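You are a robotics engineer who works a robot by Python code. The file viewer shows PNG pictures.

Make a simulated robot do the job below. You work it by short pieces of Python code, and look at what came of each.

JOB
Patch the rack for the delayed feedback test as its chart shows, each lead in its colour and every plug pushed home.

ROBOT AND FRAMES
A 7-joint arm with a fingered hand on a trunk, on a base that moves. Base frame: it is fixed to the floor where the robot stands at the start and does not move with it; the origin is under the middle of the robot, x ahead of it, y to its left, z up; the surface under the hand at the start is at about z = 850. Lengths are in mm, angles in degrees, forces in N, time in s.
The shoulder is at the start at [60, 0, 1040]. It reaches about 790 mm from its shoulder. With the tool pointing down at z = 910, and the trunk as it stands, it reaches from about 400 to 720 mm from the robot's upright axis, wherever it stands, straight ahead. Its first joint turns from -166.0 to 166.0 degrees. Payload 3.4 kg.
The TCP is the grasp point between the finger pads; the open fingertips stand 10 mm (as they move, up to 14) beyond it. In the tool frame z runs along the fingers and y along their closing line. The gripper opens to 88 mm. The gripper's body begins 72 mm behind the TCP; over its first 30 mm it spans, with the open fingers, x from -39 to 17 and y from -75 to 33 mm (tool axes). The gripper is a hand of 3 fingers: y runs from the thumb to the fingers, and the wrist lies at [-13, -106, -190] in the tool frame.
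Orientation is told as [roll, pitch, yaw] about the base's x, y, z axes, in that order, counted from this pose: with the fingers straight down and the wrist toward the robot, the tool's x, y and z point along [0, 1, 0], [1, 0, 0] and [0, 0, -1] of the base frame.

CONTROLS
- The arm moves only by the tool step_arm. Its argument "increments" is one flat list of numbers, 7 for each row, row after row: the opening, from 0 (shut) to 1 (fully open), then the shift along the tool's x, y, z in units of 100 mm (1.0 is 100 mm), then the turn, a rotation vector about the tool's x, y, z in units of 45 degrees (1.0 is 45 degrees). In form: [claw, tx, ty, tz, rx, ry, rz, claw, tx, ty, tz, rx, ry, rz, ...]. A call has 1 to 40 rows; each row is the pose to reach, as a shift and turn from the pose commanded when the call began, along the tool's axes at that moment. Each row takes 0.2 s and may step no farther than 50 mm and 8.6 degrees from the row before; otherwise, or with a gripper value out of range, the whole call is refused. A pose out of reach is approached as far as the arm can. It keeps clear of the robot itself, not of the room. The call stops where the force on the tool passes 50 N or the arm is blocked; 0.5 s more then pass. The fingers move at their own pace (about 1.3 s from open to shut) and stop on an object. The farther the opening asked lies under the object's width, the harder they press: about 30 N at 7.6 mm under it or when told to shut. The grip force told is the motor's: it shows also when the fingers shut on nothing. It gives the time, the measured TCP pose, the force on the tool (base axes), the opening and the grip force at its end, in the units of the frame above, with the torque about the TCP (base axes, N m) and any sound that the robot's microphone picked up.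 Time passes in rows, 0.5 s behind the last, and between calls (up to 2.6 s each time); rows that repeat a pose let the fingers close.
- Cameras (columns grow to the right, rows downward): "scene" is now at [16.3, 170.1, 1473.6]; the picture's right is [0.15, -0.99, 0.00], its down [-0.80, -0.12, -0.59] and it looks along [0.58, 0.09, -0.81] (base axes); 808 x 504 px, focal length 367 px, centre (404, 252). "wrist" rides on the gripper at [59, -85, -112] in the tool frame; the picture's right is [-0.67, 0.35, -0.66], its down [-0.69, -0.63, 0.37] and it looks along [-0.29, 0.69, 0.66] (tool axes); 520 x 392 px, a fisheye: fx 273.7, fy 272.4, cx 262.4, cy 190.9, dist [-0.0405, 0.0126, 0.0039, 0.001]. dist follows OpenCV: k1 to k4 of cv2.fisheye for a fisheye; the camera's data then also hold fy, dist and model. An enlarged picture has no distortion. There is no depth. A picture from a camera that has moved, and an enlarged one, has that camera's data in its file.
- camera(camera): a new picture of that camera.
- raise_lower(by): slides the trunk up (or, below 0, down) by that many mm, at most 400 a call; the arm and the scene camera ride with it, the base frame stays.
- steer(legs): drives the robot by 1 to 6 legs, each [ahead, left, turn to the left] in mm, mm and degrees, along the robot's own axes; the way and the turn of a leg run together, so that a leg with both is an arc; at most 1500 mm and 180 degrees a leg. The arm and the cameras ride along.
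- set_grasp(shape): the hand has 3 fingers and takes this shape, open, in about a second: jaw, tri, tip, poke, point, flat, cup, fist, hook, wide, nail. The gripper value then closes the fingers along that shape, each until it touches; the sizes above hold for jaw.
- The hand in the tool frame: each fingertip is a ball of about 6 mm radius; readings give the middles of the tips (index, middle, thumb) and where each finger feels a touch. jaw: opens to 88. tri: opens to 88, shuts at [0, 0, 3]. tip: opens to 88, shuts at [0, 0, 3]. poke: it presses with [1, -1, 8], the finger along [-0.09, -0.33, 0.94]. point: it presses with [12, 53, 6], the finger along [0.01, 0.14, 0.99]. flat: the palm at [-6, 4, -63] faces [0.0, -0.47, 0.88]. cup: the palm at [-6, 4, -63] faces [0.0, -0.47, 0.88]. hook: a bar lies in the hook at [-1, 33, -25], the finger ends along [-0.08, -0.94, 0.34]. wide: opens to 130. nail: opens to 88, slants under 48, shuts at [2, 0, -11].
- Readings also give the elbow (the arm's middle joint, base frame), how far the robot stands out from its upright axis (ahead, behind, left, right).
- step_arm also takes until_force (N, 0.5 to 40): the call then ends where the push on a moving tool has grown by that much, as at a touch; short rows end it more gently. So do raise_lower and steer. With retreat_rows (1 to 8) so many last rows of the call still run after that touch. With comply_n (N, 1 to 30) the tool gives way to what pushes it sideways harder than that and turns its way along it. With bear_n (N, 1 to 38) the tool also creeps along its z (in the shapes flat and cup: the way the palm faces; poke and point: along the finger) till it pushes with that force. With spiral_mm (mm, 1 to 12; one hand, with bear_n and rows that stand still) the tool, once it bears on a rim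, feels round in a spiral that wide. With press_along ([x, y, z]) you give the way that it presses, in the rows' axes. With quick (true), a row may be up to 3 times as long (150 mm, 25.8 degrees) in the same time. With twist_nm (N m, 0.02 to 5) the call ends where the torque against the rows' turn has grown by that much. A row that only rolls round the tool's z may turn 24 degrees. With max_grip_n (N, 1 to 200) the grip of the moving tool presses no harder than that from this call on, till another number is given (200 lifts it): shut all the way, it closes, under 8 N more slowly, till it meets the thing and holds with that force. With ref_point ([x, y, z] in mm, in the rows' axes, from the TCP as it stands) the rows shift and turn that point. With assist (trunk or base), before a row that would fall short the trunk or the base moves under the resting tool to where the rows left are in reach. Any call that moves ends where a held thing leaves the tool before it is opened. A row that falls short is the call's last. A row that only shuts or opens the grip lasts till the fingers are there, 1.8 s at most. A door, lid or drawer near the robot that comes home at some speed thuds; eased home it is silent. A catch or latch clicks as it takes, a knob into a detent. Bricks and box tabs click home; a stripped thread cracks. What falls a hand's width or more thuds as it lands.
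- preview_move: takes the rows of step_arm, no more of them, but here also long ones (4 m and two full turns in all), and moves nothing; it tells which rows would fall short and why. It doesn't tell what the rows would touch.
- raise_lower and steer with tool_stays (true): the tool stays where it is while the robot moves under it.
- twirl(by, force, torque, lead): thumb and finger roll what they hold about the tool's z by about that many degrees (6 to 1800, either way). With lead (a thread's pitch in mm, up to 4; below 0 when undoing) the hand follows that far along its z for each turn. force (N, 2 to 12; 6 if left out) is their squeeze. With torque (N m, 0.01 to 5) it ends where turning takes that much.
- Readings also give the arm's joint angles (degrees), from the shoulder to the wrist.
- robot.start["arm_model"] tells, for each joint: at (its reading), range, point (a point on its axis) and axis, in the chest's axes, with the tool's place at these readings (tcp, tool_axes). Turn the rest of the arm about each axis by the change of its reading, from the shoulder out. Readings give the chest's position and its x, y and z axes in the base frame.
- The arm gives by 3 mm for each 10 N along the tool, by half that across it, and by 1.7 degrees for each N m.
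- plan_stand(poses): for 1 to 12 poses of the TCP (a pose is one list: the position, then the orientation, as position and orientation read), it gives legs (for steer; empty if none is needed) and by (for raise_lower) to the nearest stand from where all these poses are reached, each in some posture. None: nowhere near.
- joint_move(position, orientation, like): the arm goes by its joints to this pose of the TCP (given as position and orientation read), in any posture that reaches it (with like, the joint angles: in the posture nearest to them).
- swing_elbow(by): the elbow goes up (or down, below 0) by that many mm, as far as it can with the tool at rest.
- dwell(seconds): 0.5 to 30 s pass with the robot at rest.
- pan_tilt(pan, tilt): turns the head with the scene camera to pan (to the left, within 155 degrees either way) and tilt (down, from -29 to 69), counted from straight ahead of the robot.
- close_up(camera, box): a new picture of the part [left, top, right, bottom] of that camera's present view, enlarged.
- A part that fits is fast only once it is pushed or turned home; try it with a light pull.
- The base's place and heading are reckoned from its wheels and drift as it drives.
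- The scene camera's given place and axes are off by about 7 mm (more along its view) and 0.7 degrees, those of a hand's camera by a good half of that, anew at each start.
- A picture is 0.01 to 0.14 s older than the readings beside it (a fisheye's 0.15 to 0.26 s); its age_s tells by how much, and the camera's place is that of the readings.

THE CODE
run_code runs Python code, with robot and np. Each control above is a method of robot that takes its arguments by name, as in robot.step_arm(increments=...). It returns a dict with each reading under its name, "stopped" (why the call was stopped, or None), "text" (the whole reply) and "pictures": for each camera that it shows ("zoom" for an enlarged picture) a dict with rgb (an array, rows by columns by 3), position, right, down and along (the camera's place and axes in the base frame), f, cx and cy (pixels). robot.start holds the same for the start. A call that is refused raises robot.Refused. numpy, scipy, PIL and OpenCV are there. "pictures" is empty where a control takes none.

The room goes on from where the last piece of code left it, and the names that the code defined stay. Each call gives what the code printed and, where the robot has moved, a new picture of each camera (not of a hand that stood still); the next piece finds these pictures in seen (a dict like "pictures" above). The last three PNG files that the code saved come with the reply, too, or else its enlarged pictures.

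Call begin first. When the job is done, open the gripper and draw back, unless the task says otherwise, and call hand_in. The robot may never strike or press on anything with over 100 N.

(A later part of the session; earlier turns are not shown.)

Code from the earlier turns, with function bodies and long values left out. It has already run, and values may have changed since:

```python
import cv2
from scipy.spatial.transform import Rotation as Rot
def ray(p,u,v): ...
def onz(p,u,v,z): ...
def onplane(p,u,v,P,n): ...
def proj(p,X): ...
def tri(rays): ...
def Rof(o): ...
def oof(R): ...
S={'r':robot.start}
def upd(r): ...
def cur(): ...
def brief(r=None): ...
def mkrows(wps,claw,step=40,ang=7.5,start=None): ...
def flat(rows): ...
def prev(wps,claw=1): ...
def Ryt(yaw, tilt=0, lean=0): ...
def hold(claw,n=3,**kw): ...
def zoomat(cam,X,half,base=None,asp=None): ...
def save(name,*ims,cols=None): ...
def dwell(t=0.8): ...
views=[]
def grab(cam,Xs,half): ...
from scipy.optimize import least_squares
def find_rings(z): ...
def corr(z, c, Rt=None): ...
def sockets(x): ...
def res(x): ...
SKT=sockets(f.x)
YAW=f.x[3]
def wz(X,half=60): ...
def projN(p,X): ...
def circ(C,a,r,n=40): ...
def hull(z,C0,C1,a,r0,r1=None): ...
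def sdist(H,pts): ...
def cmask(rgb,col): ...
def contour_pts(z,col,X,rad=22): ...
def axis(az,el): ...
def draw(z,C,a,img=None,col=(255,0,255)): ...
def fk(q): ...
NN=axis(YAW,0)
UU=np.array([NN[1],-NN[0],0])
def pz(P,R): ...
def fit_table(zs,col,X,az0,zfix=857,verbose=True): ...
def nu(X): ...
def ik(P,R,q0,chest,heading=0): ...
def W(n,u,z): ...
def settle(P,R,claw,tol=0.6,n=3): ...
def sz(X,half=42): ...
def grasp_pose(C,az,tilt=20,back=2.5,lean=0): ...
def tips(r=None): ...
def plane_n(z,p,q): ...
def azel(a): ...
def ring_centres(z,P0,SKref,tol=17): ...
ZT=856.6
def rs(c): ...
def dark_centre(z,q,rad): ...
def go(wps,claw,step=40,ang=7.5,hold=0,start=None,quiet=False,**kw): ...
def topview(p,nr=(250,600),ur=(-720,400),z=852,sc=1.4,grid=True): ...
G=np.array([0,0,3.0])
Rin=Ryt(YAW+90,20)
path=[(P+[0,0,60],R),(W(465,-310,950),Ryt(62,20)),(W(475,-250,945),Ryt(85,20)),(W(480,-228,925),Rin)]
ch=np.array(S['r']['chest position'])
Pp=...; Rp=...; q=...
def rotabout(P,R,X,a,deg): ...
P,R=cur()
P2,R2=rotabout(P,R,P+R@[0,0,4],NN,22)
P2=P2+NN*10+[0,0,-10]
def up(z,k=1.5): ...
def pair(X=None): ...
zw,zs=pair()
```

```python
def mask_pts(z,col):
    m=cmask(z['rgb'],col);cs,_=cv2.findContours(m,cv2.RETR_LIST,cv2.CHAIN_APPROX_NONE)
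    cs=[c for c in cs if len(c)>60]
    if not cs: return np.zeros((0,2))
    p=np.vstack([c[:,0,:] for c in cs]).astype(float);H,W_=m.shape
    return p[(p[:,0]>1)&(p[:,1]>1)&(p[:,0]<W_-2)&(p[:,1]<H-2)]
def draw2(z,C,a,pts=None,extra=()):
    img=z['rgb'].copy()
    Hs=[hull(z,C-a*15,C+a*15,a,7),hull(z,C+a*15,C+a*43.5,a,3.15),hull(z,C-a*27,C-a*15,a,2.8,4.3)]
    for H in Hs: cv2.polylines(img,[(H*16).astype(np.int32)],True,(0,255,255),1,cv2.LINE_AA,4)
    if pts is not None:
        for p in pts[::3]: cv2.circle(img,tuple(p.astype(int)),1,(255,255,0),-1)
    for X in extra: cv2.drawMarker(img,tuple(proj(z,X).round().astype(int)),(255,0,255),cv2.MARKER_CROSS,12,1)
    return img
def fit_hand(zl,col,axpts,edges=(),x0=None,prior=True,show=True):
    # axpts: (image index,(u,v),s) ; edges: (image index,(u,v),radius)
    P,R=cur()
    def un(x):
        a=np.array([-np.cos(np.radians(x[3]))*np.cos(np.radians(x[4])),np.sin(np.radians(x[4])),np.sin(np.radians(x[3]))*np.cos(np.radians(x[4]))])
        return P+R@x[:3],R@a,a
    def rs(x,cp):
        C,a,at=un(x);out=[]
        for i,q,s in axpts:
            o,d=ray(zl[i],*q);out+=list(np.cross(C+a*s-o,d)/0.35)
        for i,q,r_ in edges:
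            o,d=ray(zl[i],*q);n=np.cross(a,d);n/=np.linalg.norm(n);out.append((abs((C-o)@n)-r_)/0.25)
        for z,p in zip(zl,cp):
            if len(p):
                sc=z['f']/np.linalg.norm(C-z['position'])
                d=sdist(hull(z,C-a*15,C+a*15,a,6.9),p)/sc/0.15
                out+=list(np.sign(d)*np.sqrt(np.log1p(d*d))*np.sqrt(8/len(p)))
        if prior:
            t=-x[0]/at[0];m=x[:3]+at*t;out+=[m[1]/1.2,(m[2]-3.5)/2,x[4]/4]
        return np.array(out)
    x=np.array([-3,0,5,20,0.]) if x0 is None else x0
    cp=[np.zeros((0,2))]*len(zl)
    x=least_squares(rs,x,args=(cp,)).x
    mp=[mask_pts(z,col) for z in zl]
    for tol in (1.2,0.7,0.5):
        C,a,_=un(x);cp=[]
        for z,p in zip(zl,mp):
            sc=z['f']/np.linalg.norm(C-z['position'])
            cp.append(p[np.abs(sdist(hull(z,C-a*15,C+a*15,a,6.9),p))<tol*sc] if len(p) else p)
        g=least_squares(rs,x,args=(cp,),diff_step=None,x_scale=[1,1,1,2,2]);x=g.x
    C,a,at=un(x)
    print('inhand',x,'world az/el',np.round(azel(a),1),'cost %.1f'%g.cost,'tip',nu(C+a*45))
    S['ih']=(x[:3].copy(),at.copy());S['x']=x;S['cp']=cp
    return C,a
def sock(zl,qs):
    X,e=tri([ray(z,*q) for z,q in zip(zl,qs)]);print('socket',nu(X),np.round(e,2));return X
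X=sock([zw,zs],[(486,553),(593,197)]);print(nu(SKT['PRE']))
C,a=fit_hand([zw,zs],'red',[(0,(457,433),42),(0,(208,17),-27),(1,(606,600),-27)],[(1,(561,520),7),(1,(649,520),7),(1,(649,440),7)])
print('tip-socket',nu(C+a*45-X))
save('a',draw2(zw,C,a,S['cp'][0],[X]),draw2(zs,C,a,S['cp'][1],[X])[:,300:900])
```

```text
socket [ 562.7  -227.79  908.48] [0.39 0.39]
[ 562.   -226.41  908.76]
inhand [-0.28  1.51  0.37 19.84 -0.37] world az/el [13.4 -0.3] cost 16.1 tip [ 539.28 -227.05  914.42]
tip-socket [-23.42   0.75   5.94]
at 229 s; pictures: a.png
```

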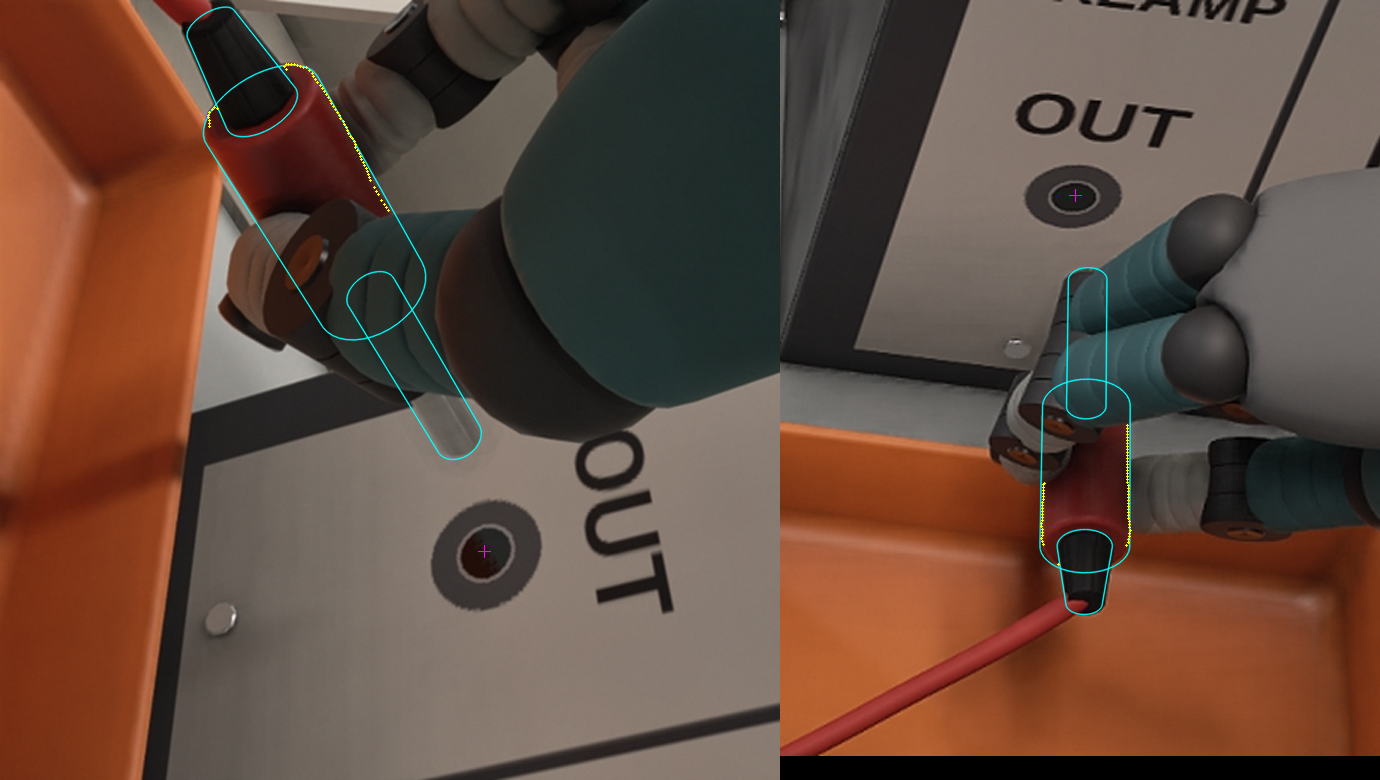

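```python
def aim(X,gap,R=None):
    # pose that puts the held plug's tip gap mm before X, along NN
    P,Rc=cur();c,at=S['ih'];R=Rc if R is None else R
    a=R@at;v=np.cross(a,NN);R=Rot.from_rotvec(v/max(np.linalg.norm(v),1e-9)*np.arcsin(np.linalg.norm(v))).as_matrix()@R
    return X-NN*gap-R@(c+at*45),R
Pa,Ra=aim(X,5)
go([(Pa,Ra)],0,step=4,ang=2);print(settle(Pa,Ra,0,tol=0.5,n=2));dwell(0.6);brief()
def predicted():
    P,R=cur();c,at=S['ih'];return P+R@c,R@at
zw,zs=pair();C,a=predicted()
save('a',zw,zs['rgb'][:,300:900]);save('b',draw2(zw,C,a,None,[X]),draw2(zs,C,a,None,[X])[:,300:900])
```

```text
[ 1.08  0.77 -0.35]
{'stopped': None, 'time': 233.6, 'position': [443.4, 344.3, 907.3], 'orientation': [-20.3, -21.8, 104.9], 'force': [-0.1, -0.1, -0.2], 'torque': [-0.02, 0.03, -0.01], 'gripper_width': 9.4, 'finger_force': 6.2, 'joint angles': [40.5, 39.4, 25.7, 97.7, 53.9, 62.7, -146.7], 'elbow': [183.9, 140.5, 1223.0]}
at 234 s; pictures: scene, wrist, a.png, b.png
```

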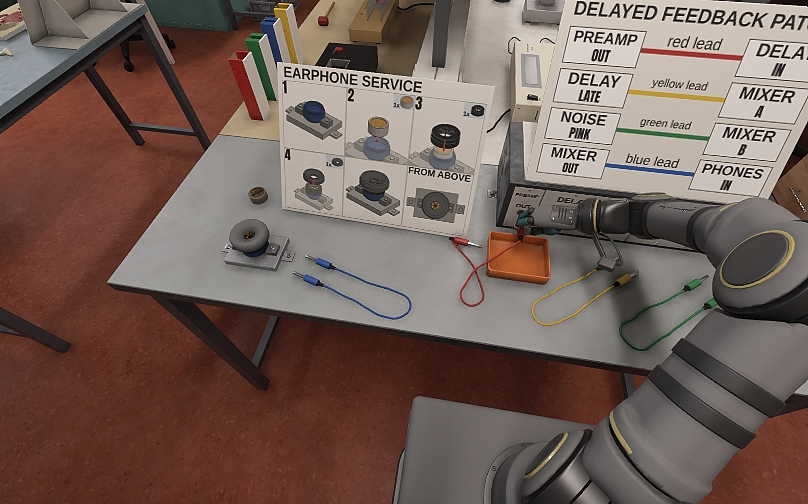

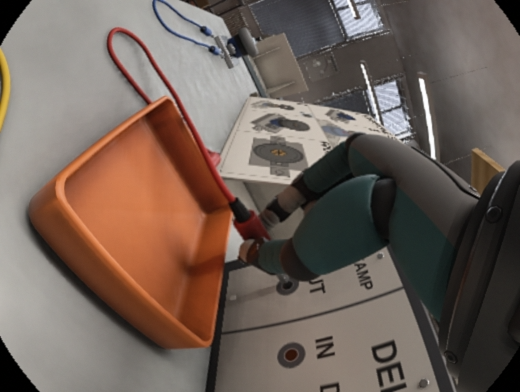

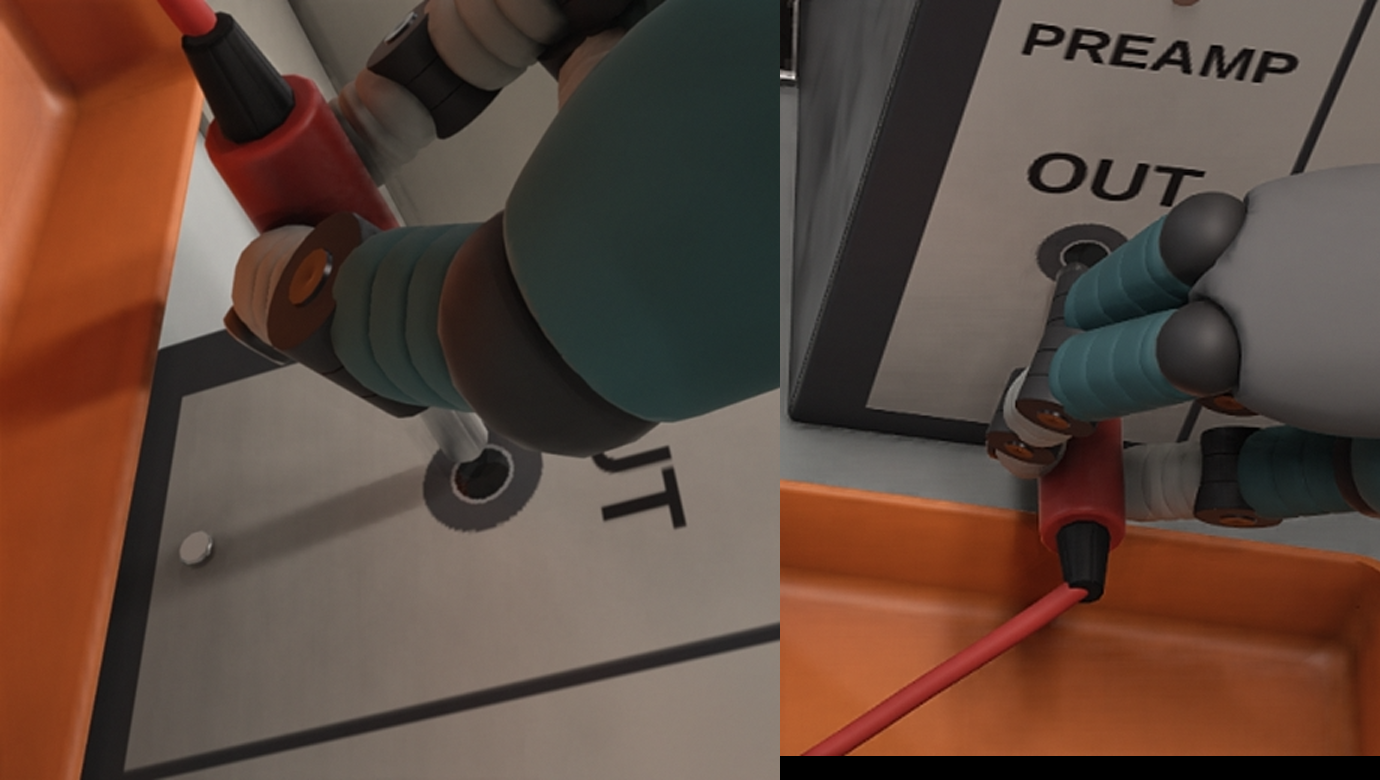

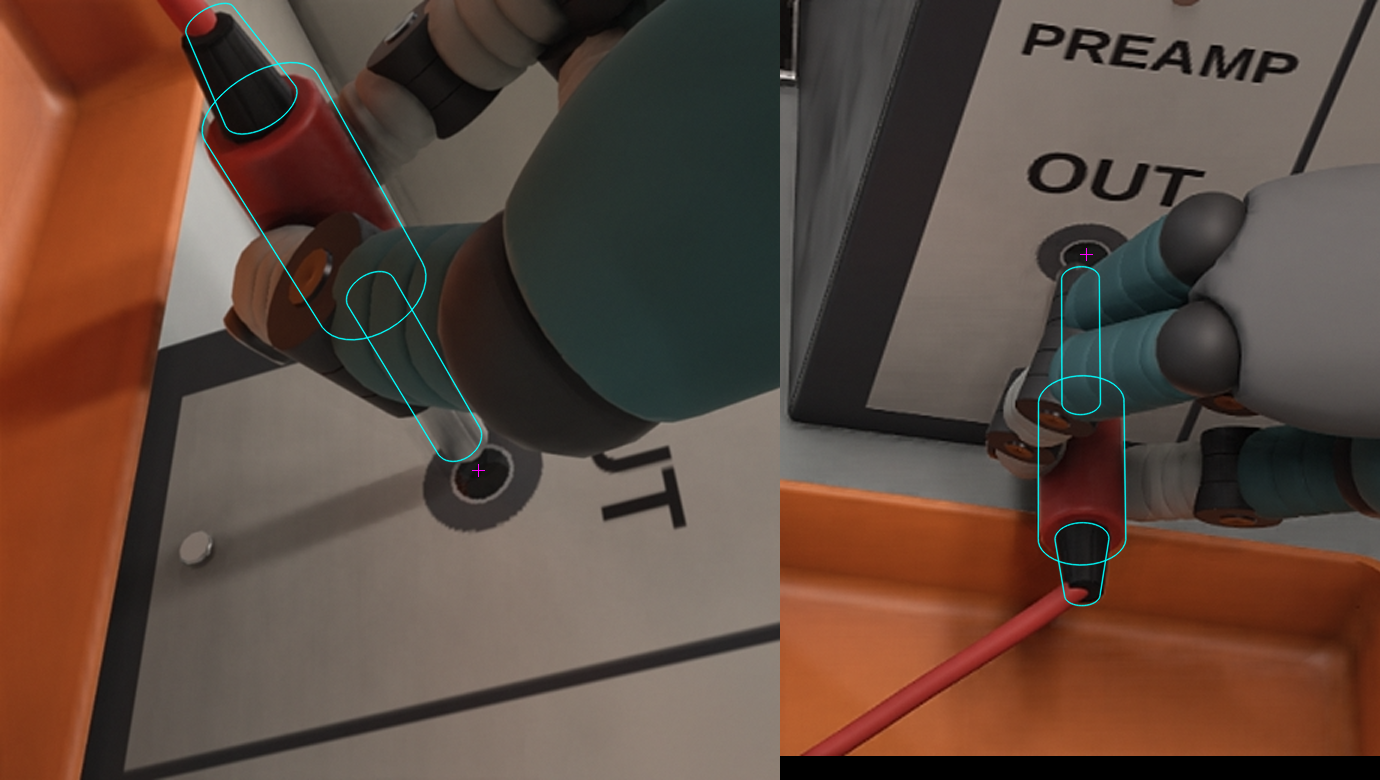

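```python
X=sock([zw,zs],[(482,479),(607,257)])
C,a=fit_hand([zw,zs],'red',[(0,(464,439),42),(0,(207,30),-27),(1,(606,591),-27)],[(1,(1040-480,510),7),(1,(1125-480,520),7),(1,(1122-480,430),7)],x0=S['x'])
print('tip-socket',nu(C+a*45-X))
P,R=cur();print(R.T@(zw['position']-P), R.T@zw['along'],R.T@zw['right'])
for v in views[::3]: print(v['R'].T@(v['z']['position']-v['P']),(v['R'].T@v['z']['along']*100),(v['R'].T@v['z']['right']*100))
save('b',draw2(zw,C,a,S['cp'][0],[X]),draw2(zs,C,a,S['cp'][1],[X])[:,300:900])
```

```text
socket [ 563.09 -227.17  908.25] [0.68 0.68]
inhand [-1.63  1.35  1.11 18.99  0.55] world az/el [14.9  1.4] cost 15.5 tip [ 560.36 -229.09  908.47]
tip-socket [-2.73 -1.92  0.22]
[  57.73  -88.16 -111.8 ] [-0.28  0.7   0.66] [-0.67  0.35 -0.66]
[  56.59  -85.94 -113.17] [-28.39  69.37  66.19] [-66.93  35.09 -65.49]
[  57.34  -86.31 -112.25] [-28.39  69.66  65.89] [-66.92  34.81 -65.65]
[  58.24  -84.2  -112.46] [-28.34  69.6   65.99] [-66.98  34.88 -65.55]
[  56.12  -83.3  -113.3 ] [-28.24  69.48  66.15] [-67.12  34.96 -65.37]
[  58.61  -84.4  -111.85] [-28.42  69.46  66.07] [-67.09  34.82 -65.47]
[  56.65  -84.14 -111.31] [-28.39  69.54  66.  ] [-66.9   34.96 -65.6 ]
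at 234 s; pictures: b.png
```

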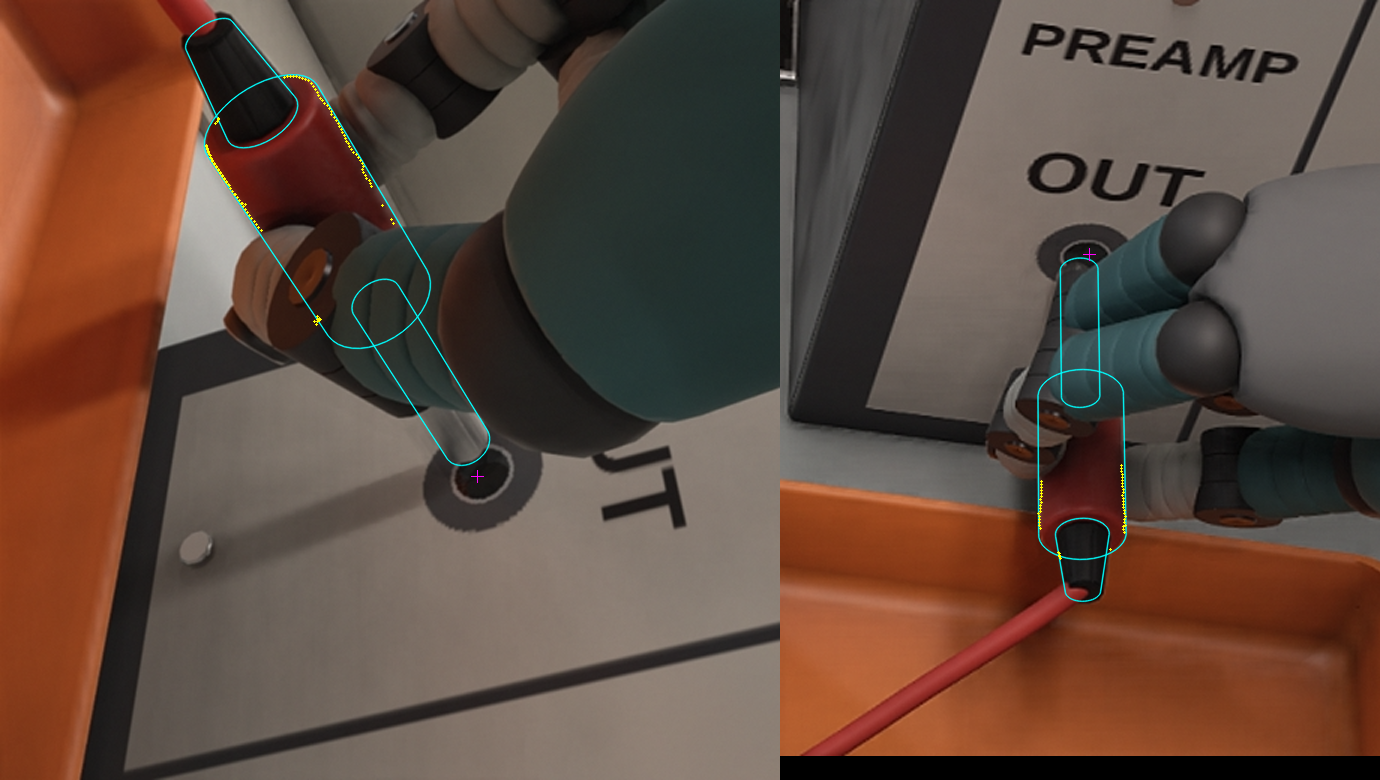

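```python
def rel(d,claw=0,step=2,R=None,**kw):
    P,Rc=cur();return go([(P+np.array(d,float),Rc if R is None else R)],claw,step=step,**kw)
def F(): 
    r=S['r'];f=np.array(r.get('mean force') or r['force']);return nu(f)
rel(UU*1.6,hold=1)
P0=cur()[0]
r=rel(NN*14,step=1,until_force=3);print(nu(cur()[0]-P0),F());r=dwell(0.6);print(F(),r.get('sound'));tips()
zw,zs=pair()
save('a',zw,zs['rgb'][:,300:900])
```

```text
[12.27  1.2   1.  ] [-0.97 -0.24 -0.3 ]
[-1.55 -0.09 -0.08] None
{'position': [455.5, 343.9, 907.5], 'force': [-3.0, 0.0, 0.2], 'torque': [0.02, 0.02, 0.01], 'gripper_width': 9.5, 'finger_force': 6.3, 'fingertips': [[-0.4, 10.5, 2.7], [-7.8, -2.1, -48.9], [0.3, -11.8, 2.2]], 'touch': [[-0.7, 7.1, 3.1], None, [0.0, -6.2, 2.5]]}
at 238 s; pictures: scene, wrist, a.png
```

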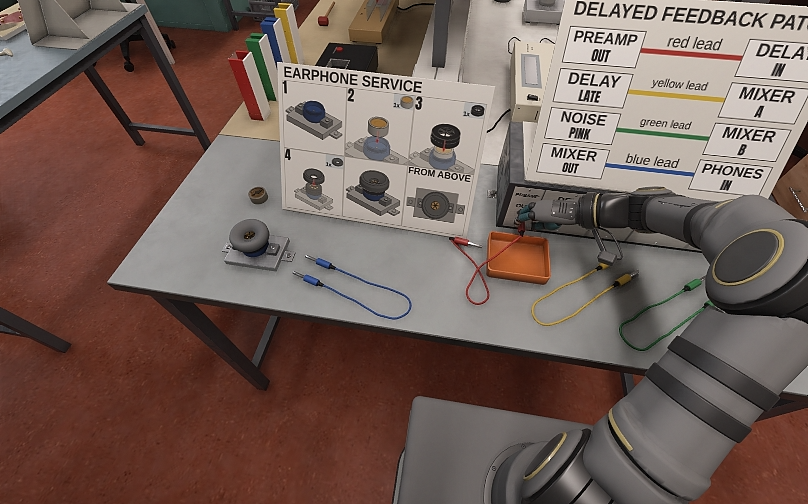

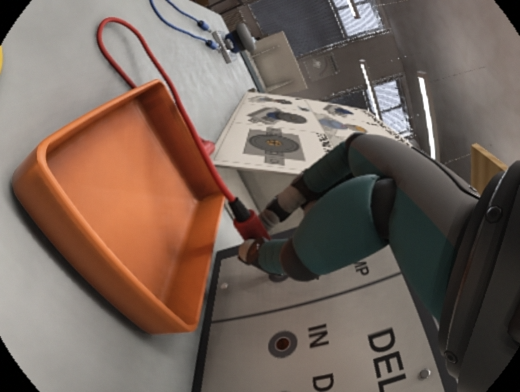

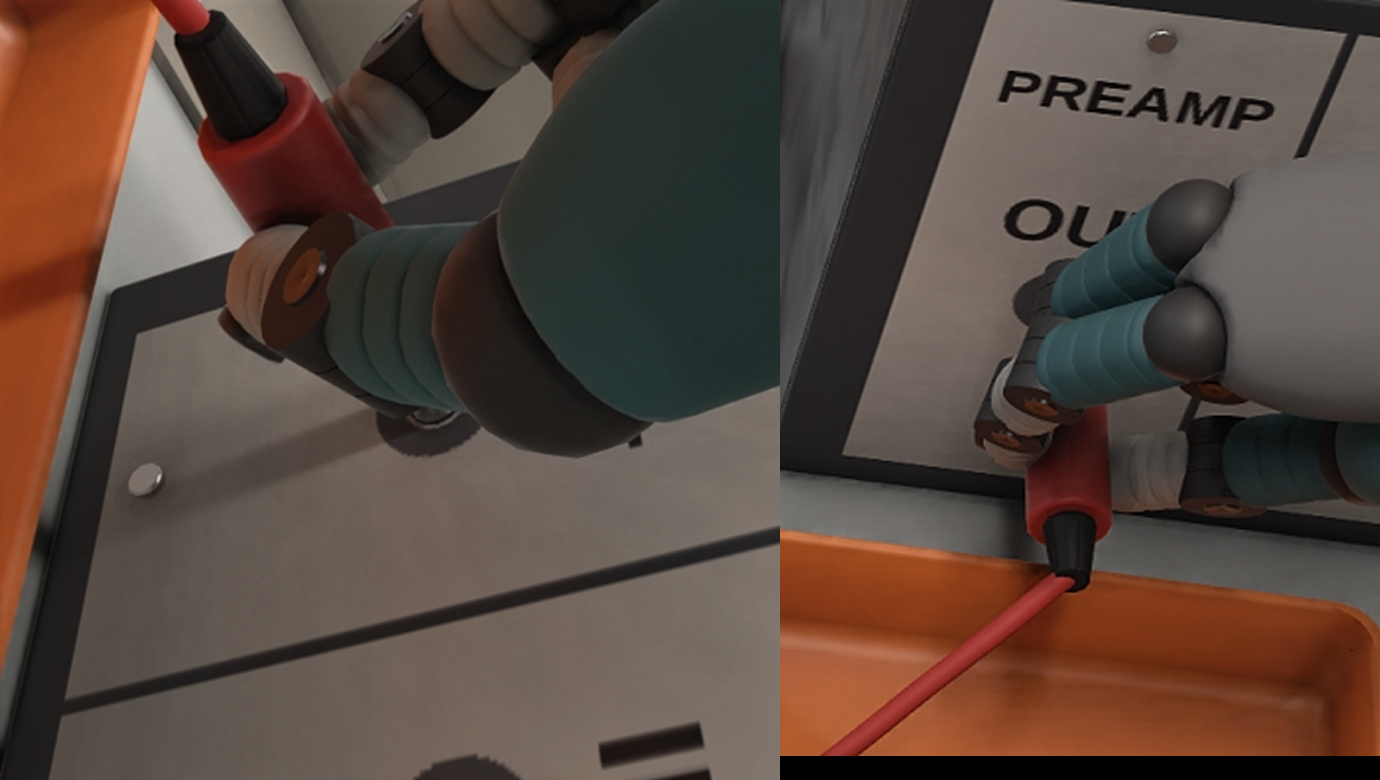

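```python
def snd(r): return [(k,v) for k,v in r.items() if 'sound' in k or 'hear' in k]
for i in range(6):
    r=rel(NN*4,step=1,until_force=6,hold=2);print(nu(cur()[0]-P0),F(),r['fingertips'][0],r['fingertips'][2],r['touch'],snd(r))
    if r['stopped'] or F()[0]<-9: break
print(r['text'])
zw,zs=pair()
save('a',zw,zs['rgb'][:,300:900])
```

```text
[16.25 -0.69  0.5 ] [-4.09  0.19 -0.05] [1.6, 10.3, 2.6] [1.4, -10.4, 2.2] [[1.5, 7.7, 3.4], None, [0.6, -6.7, 2.3]] []
[21.15 -0.91  1.6 ] [-3.22  0.04  0.33] [1.6, 10.3, 2.6] [1.4, -10.4, 2.2] [[1.1, 6.9, 3.1], None, [1.5, -6.6, 1.9]] []
[23.55 -0.63  0.4 ] [-7.47 -0.29  1.29] [1.6, 10.3, 2.6] [0.7, -9.9, 2.6] [[1.0, 7.3, 3.1], None, [1.3, -6.5, 0.8]] []
[26.97  0.12  2.1 ] [-9.51 -0.82 -0.62] [1.6, 10.3, 2.6] [2.4, -10.3, 1.8] [[1.0, 7.0, 2.8], None, [1.7, -7.4, 2.4]] []
time: 244.5
position: [469.4, 348.6, 908.6]
orientation: [-20.0, -21.9, 104.7]
force: [-10.1, -1.6, 1.0]
mean force: [-9.43, -1.5, -0.62]
torque: [-0.03, 0.02, 0.06]
gripper_width: 10.3
finger_force: 14.2
shape: tip
fingertips: [[1.6, 10.3, 2.6], [-7.8, -2.1, -48.9], [2.4, -10.3, 1.8]]
touch: [[1.0, 7.0, 2.8], -, [1.7, -7.4, 2.4]]
joint angles: [37.5, 44.2, 24.9, 88.9, 51.8, 63.8, -142.3]
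elbow: [199.1, 145.7, 1205.5]
joints allow a turn about the tool's z of: [100.0, -110.0]
trunk travel left (down, up): [-513.0, 77.0]
robot x, y, heading: [-51.8, 195.5, 14.7]
stands out: [560.0, 269.0, 278.0, 275.0]
chest position: [-52.5, 195.8, 1039.0]
chest axes: [[0.9688, 0.248, 0.0012], [-0.248, 0.9688, -0.0003], [-0.0013, 0.0, 1.0]]
head pan, tilt: [8.9, 54.1]
at 245 s; pictures: scene, wrist, a.png
```

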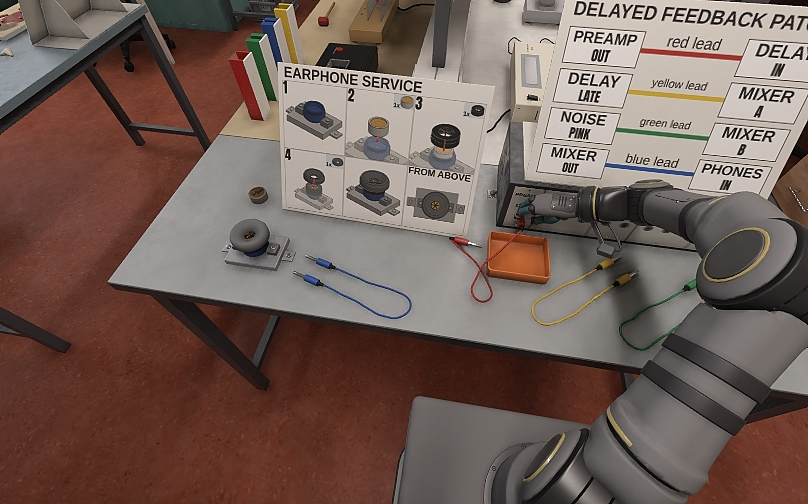

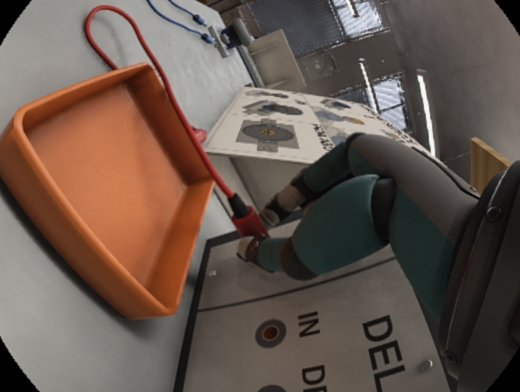

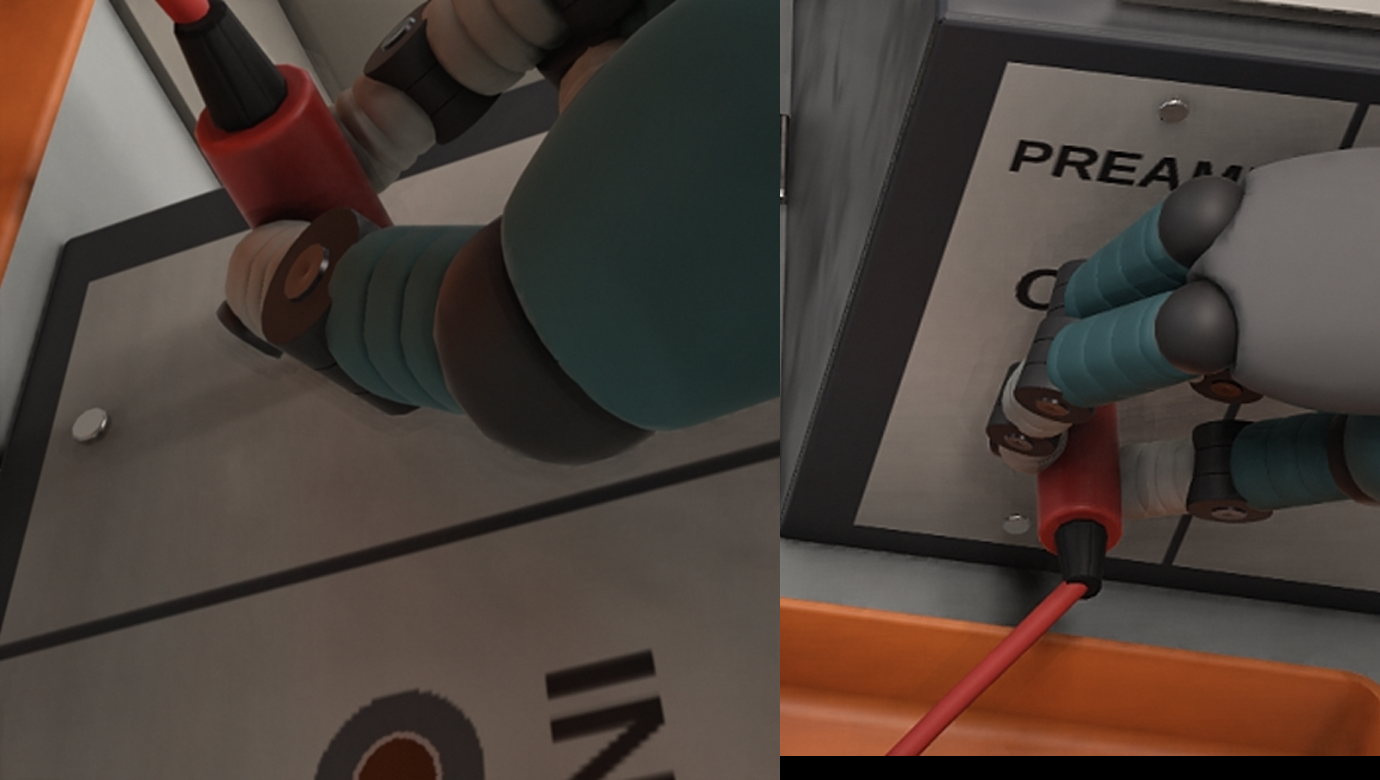

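```python
hold(0,2,max_grip_n=24)
for i in range(6):
    r=rel(NN*2.5,step=1,until_force=8,hold=2);print(nu(cur()[0]-P0),F(),r['finger_force'],r['fingertips'][0],r['fingertips'][2],r['touch'],snd(r))
    if r['stopped'] or F()[0]<-20: break
print(r['text'])
zw,zs=pair()
save('a',zw,zs['rgb'][:,300:900])
```

```text
[29.59 -0.05  1.7 ] [-8.75 -0.2   0.14] 23.9 [1.6, 10.3, 2.6] [1.4, -10.5, 1.6] [[0.6, 6.8, 3.6], None, [0.9, -5.9, 1.9]] []
[30.1   1.21  1.5 ] [-9.19  0.51 -0.16] 23.7 [1.6, 10.3, 2.6] [1.4, -10.5, 1.6] [[1.5, 7.4, 2.1], None, [0.5, -5.3, 2.1]] []
[34.17 -1.07  0.6 ] [-8.97  0.    0.55] 24.6 [1.6, 10.3, 2.6] [1.4, -10.5, 1.6] [[0.7, 7.2, 2.4], None, [0.6, -5.5, 2.1]] [('heard', 'snap')]
[35.68 -0.9   0.  ] [-10.99  -1.04  -0.33] 24.1 [1.6, 10.3, 2.6] [2.4, -9.6, 2.1] [[0.7, 7.5, 3.3], None, [2.5, -5.9, 2.0]] []
[35.72 -0.68  1.7 ] [-15.92  -1.57  -0.78] 24.0 [1.8, 9.6, 2.3] [2.4, -9.8, 2.0] [[2.2, 8.1, 2.8], None, [2.2, -6.1, 2.4]] []
[39.53  0.57  1.9 ] [-18.79  -0.46   1.4 ] 23.5 [1.8, 9.6, 2.3] [5.4, -10.0, 2.6] [[2.7, 6.6, 4.7], None, [4.0, -5.8, 2.4]] []
time: 252.3
position: [481.7, 351.2, 908.4]
orientation: [-19.9, -22.0, 105.0]
force: [-17.2, -4.0, 1.2]
mean force: [-18.34, -4.1, 1.4]
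torque: [0.01, 0.04, 0.11]
gripper_width: 9.2
finger_force: 23.5
shape: tip
fingertips: [[1.8, 9.6, 2.3], [-7.8, -2.1, -48.9], [5.4, -10.0, 2.6]]
touch: [[2.7, 6.6, 4.7], -, [4.0, -5.8, 2.4]]
joint angles: [35.9, 46.6, 24.4, 84.4, 50.7, 64.7, -140.0]
elbow: [204.7, 147.7, 1196.6]
joints allow a turn about the tool's z of: [100.0, -100.0]
trunk travel left (down, up): [-513.0, 77.0]
robot x, y, heading: [-51.9, 195.5, 14.7]
stands out: [572.0, 269.0, 278.0, 275.0]
chest position: [-55.4, 196.1, 1039.3]
chest axes: [[0.9688, 0.248, 0.0026], [-0.248, 0.9688, -0.0003], [-0.0025, -0.0004, 1.0]]
head pan, tilt: [8.9, 54.1]
at 252 s; pictures: scene, wrist, a.png
```

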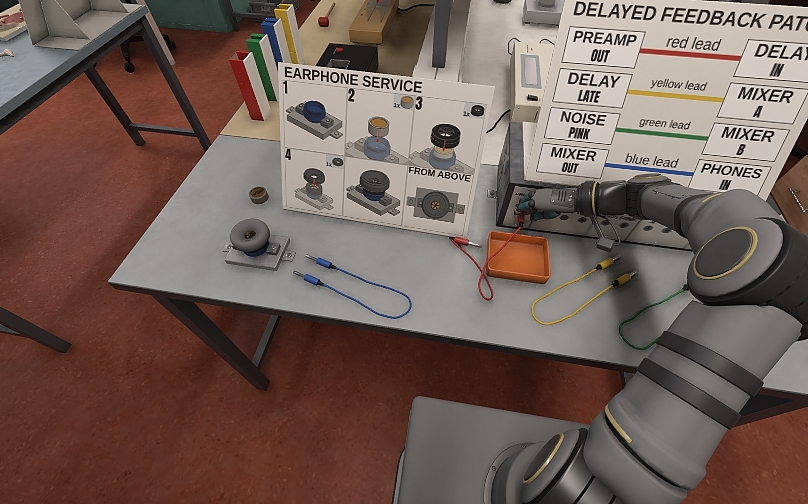

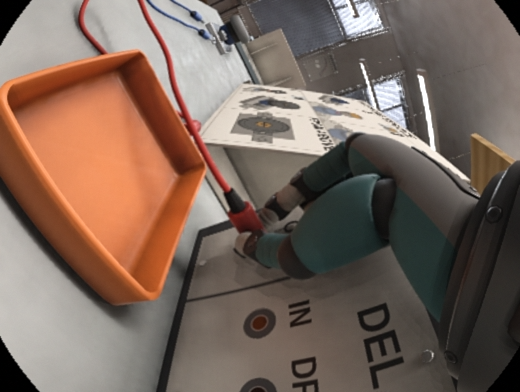

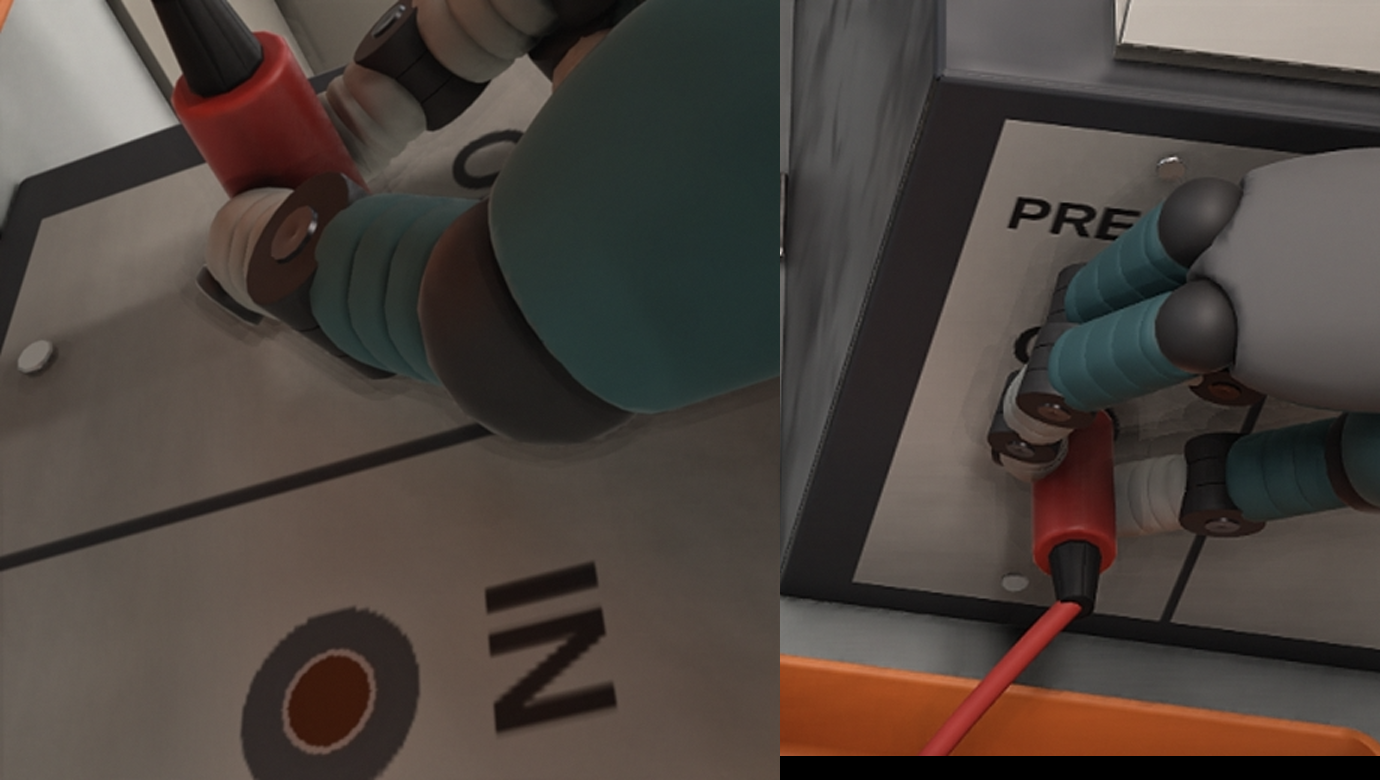

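```python
def unload():
    for i in range(5):
        f=F()[0]
        if f>-3: break
        rel(-NN*min(4,max(1.2,-f/3.5)),step=1.5,hold=2)
    print('unloaded',F())
def release(op=0.25,upd_=45):
    r=hold(op,4);print(snd(r));P,R=cur()
    r=go([(P-R[:,2]*upd_-NN*5,R)],op,step=6,until_force=4);return r
unload();release()
go([(W(470,-230,990),Ryt(100,15))],0.25,step=15);dwell(0.8);brief()
zw=wz(SKT['PRE']-NN*15,45);zw2=wz(W(470,-340,857),60)
save('a',zw,zw2,sz(W(450,-320,870),50))
```

```text
unloaded [-1.61 -1.16  2.3 ]
[]
{'stopped': None, 'time': 261.9, 'position': [401.7, 338.4, 989.7], 'orientation': [-15.0, 0.1, 100.2], 'force': [-0.7, 0.1, -0.2], 'torque': [-0.02, 0.03, 0.0], 'gripper_width': 20.0, 'finger_force': 0.1, 'joint angles': [33.4, 12.9, 23.7, 105.3, 39.3, 59.9, -120.9], 'elbow': [96.5, 191.6, 1289.0]}
at 262 s; pictures: scene, wrist, a.png
```

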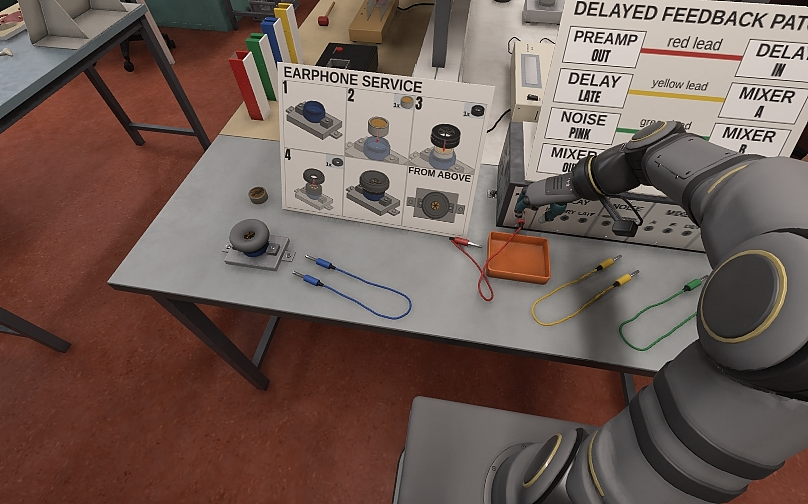

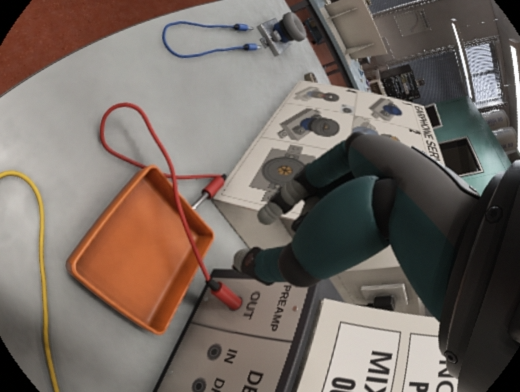

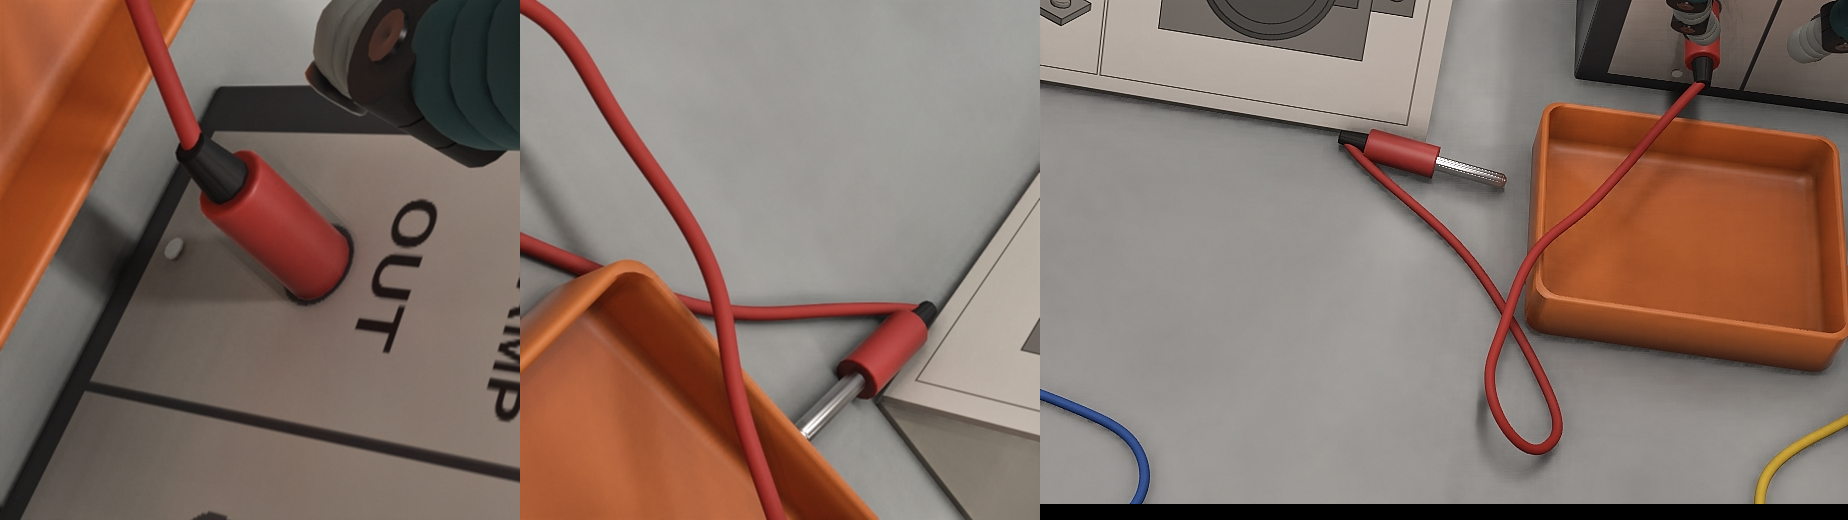

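```python
go([(W(480,-280,985),Ryt(45,0))],0.25,step=15,ang=5);dwell(1.0);brief()
zw=wz(W(500,-335,857),55)
Cp,ap=fit_table(zw,'red',W(505,-352,857),-80,zfix=ZT);print(nu(Cp))
save('a',up(zw),topview(zw,nr=(430,570),ur=(-410,-260),z=853,sc=5.5))
```

```text
{'stopped': None, 'time': 265.9, 'position': [396.7, 388.0, 987.4], 'orientation': [0.1, 0.3, 44.9], 'force': [0.4, 0.2, -0.4], 'torque': [-0.04, 0.0, 0.0], 'gripper_width': 20.0, 'finger_force': 0.1, 'joint angles': [21.1, 3.8, 23.2, 115.4, 30.5, 31.6, -50.8], 'elbow': [56.5, 219.4, 1296.8]}
red [423.83 457.63 856.6 ] az -85.2 res 0.87
[ 521.9 -341.6  856.6]
at 266 s; pictures: scene, wrist, a.png
```

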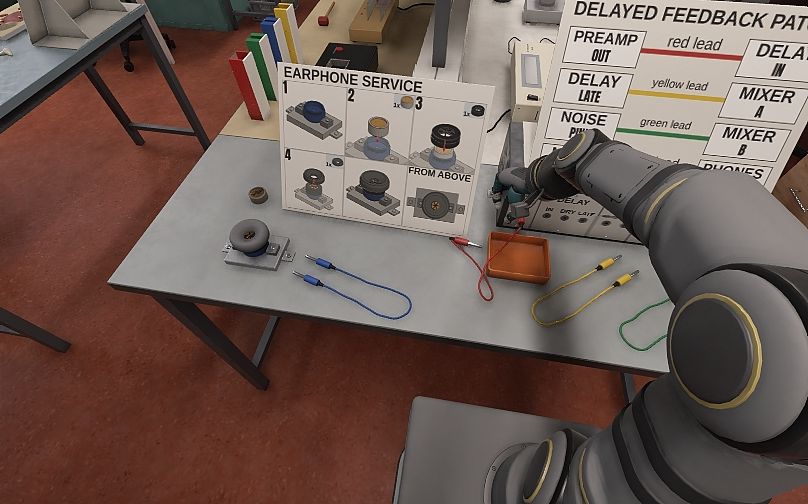

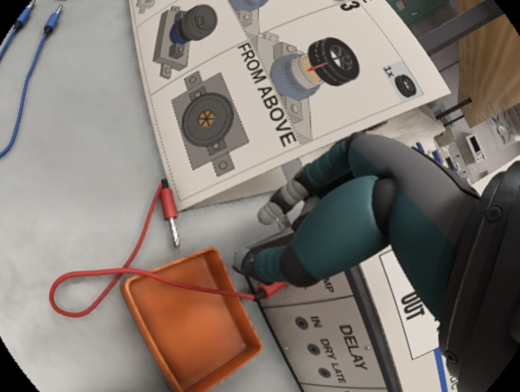

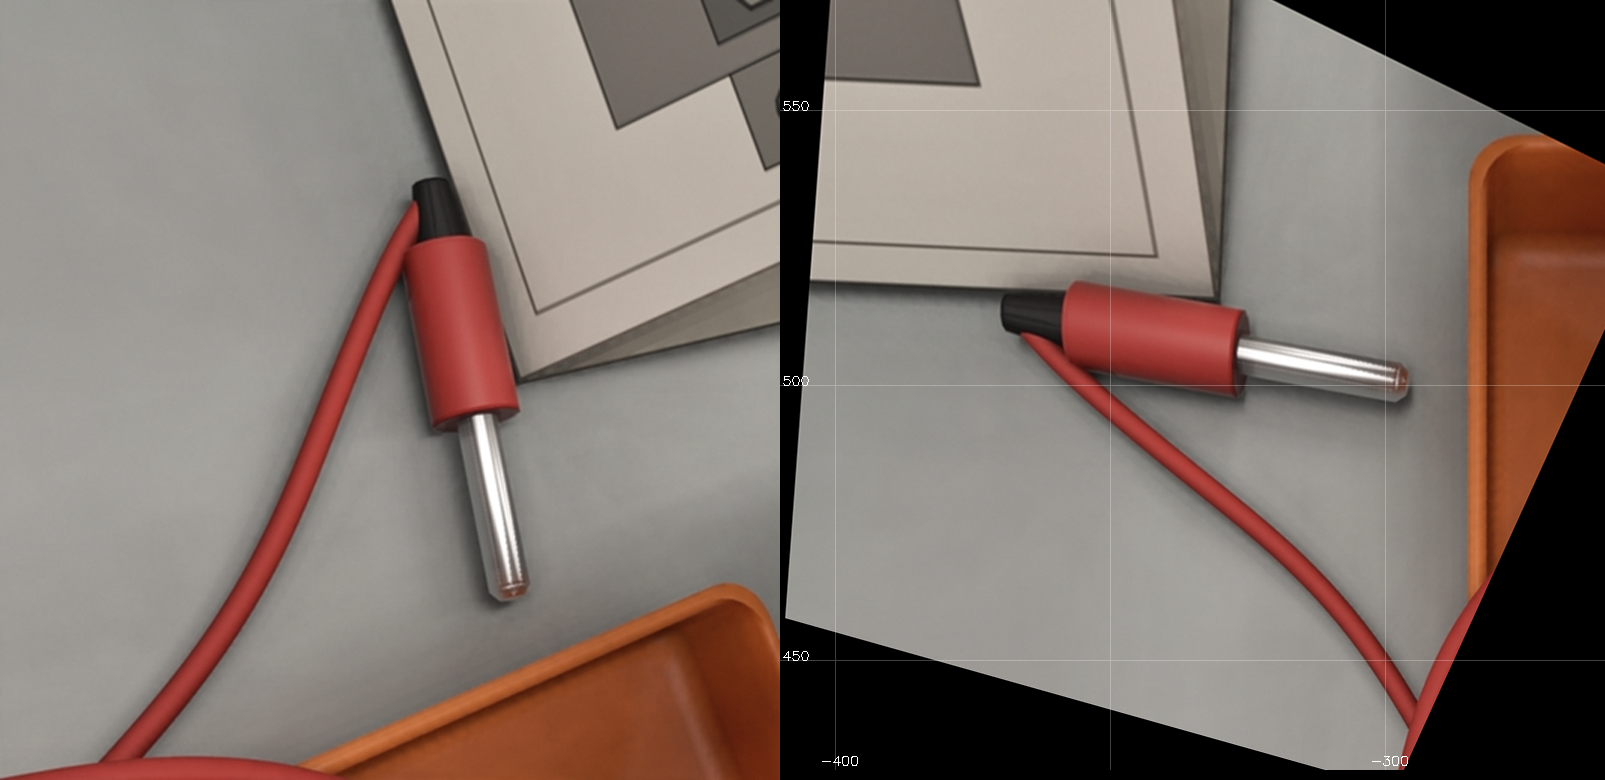

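```python
Ms=[v['R'].T@np.array([v['z']['right'],v['z']['down'],v['z']['along']]).T for v in views[::3]]
MC=Rot.from_matrix(Ms).mean().as_matrix(); OC=np.array([58.2,-84.8,-112.2])
LOG=[]
def sync():
    # replace the noisy TCP reading by the pose that the wrist camera's data imply
    p=robot.camera(camera='wrist')['pictures']['wrist']
    M=np.array([p['right'],p['down'],p['along']]).T;U,_,Vt=np.linalg.svd(M);R=U@Vt@MC.T
    P=p['position']-R@OC;P0,R0_=cur();LOG.append(R.T@(P-P0))
    S['r']=dict(S['r']);S['r']['position']=P;S['r']['orientation']=oof(R);return P,R
def fine(P,R,claw,tol=0.7,n=2):
    for i in range(n+1):
        dwell(0.7);p,r_=sync()
        if i==n or (np.linalg.norm(p-P)<tol and np.degrees(np.linalg.norm(Rot.from_matrix(r_.T@R).as_rotvec()))<0.5): break
        go([(P,R)],claw)
    return nu(p-P)
Xp=onz(zw,488/1.5,490/1.5,ZT);print(nu(Xp))
Rp=Ryt(6,-8);Pp=Xp-Rp@G
hold(0.15,3,max_grip_n=8)
go([(Pp+[0,0,70]-NN*10,Rp),(Pp+[0,0,35],Rp)],0.15,step=12,ang=5);print(fine(Pp+[0,0,35],Rp,0.15));brief();print(LOG)
zw=wz(Xp,60);im=zw['rgb'].copy();cv2.drawMarker(im,tuple(proj(zw,Xp).astype(int)),(0,255,255),0,14,1)
save('a',im,sz(Xp+[0,0,30],45))
```

```text
[ 501.23 -313.67  856.6 ]
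[-1.15  0.06  1.92]
{'stopped': None, 'time': 273.8, 'position': array([409.48, 424.78, 896.49]), 'orientation': array([7.99, 0.01, 6.47]), 'force': [0.2, 0.1, -0.2], 'torque': [0.02, 0.0, -0.01], 'gripper_width': 13.3, 'finger_force': 0.0, 'joint angles': [-20.9, 15.4, -7.6, 120.8, -36.8, 8.4, 59.6], 'elbow': [91.6, 266.5, 1281.7]}
[array([ 1.13,  0.94, -2.48]), array([0.54, 1.8 , 1.17]), array([ 0.97,  1.77, -1.97])]
at 274 s; pictures: scene, wrist, a.png
```

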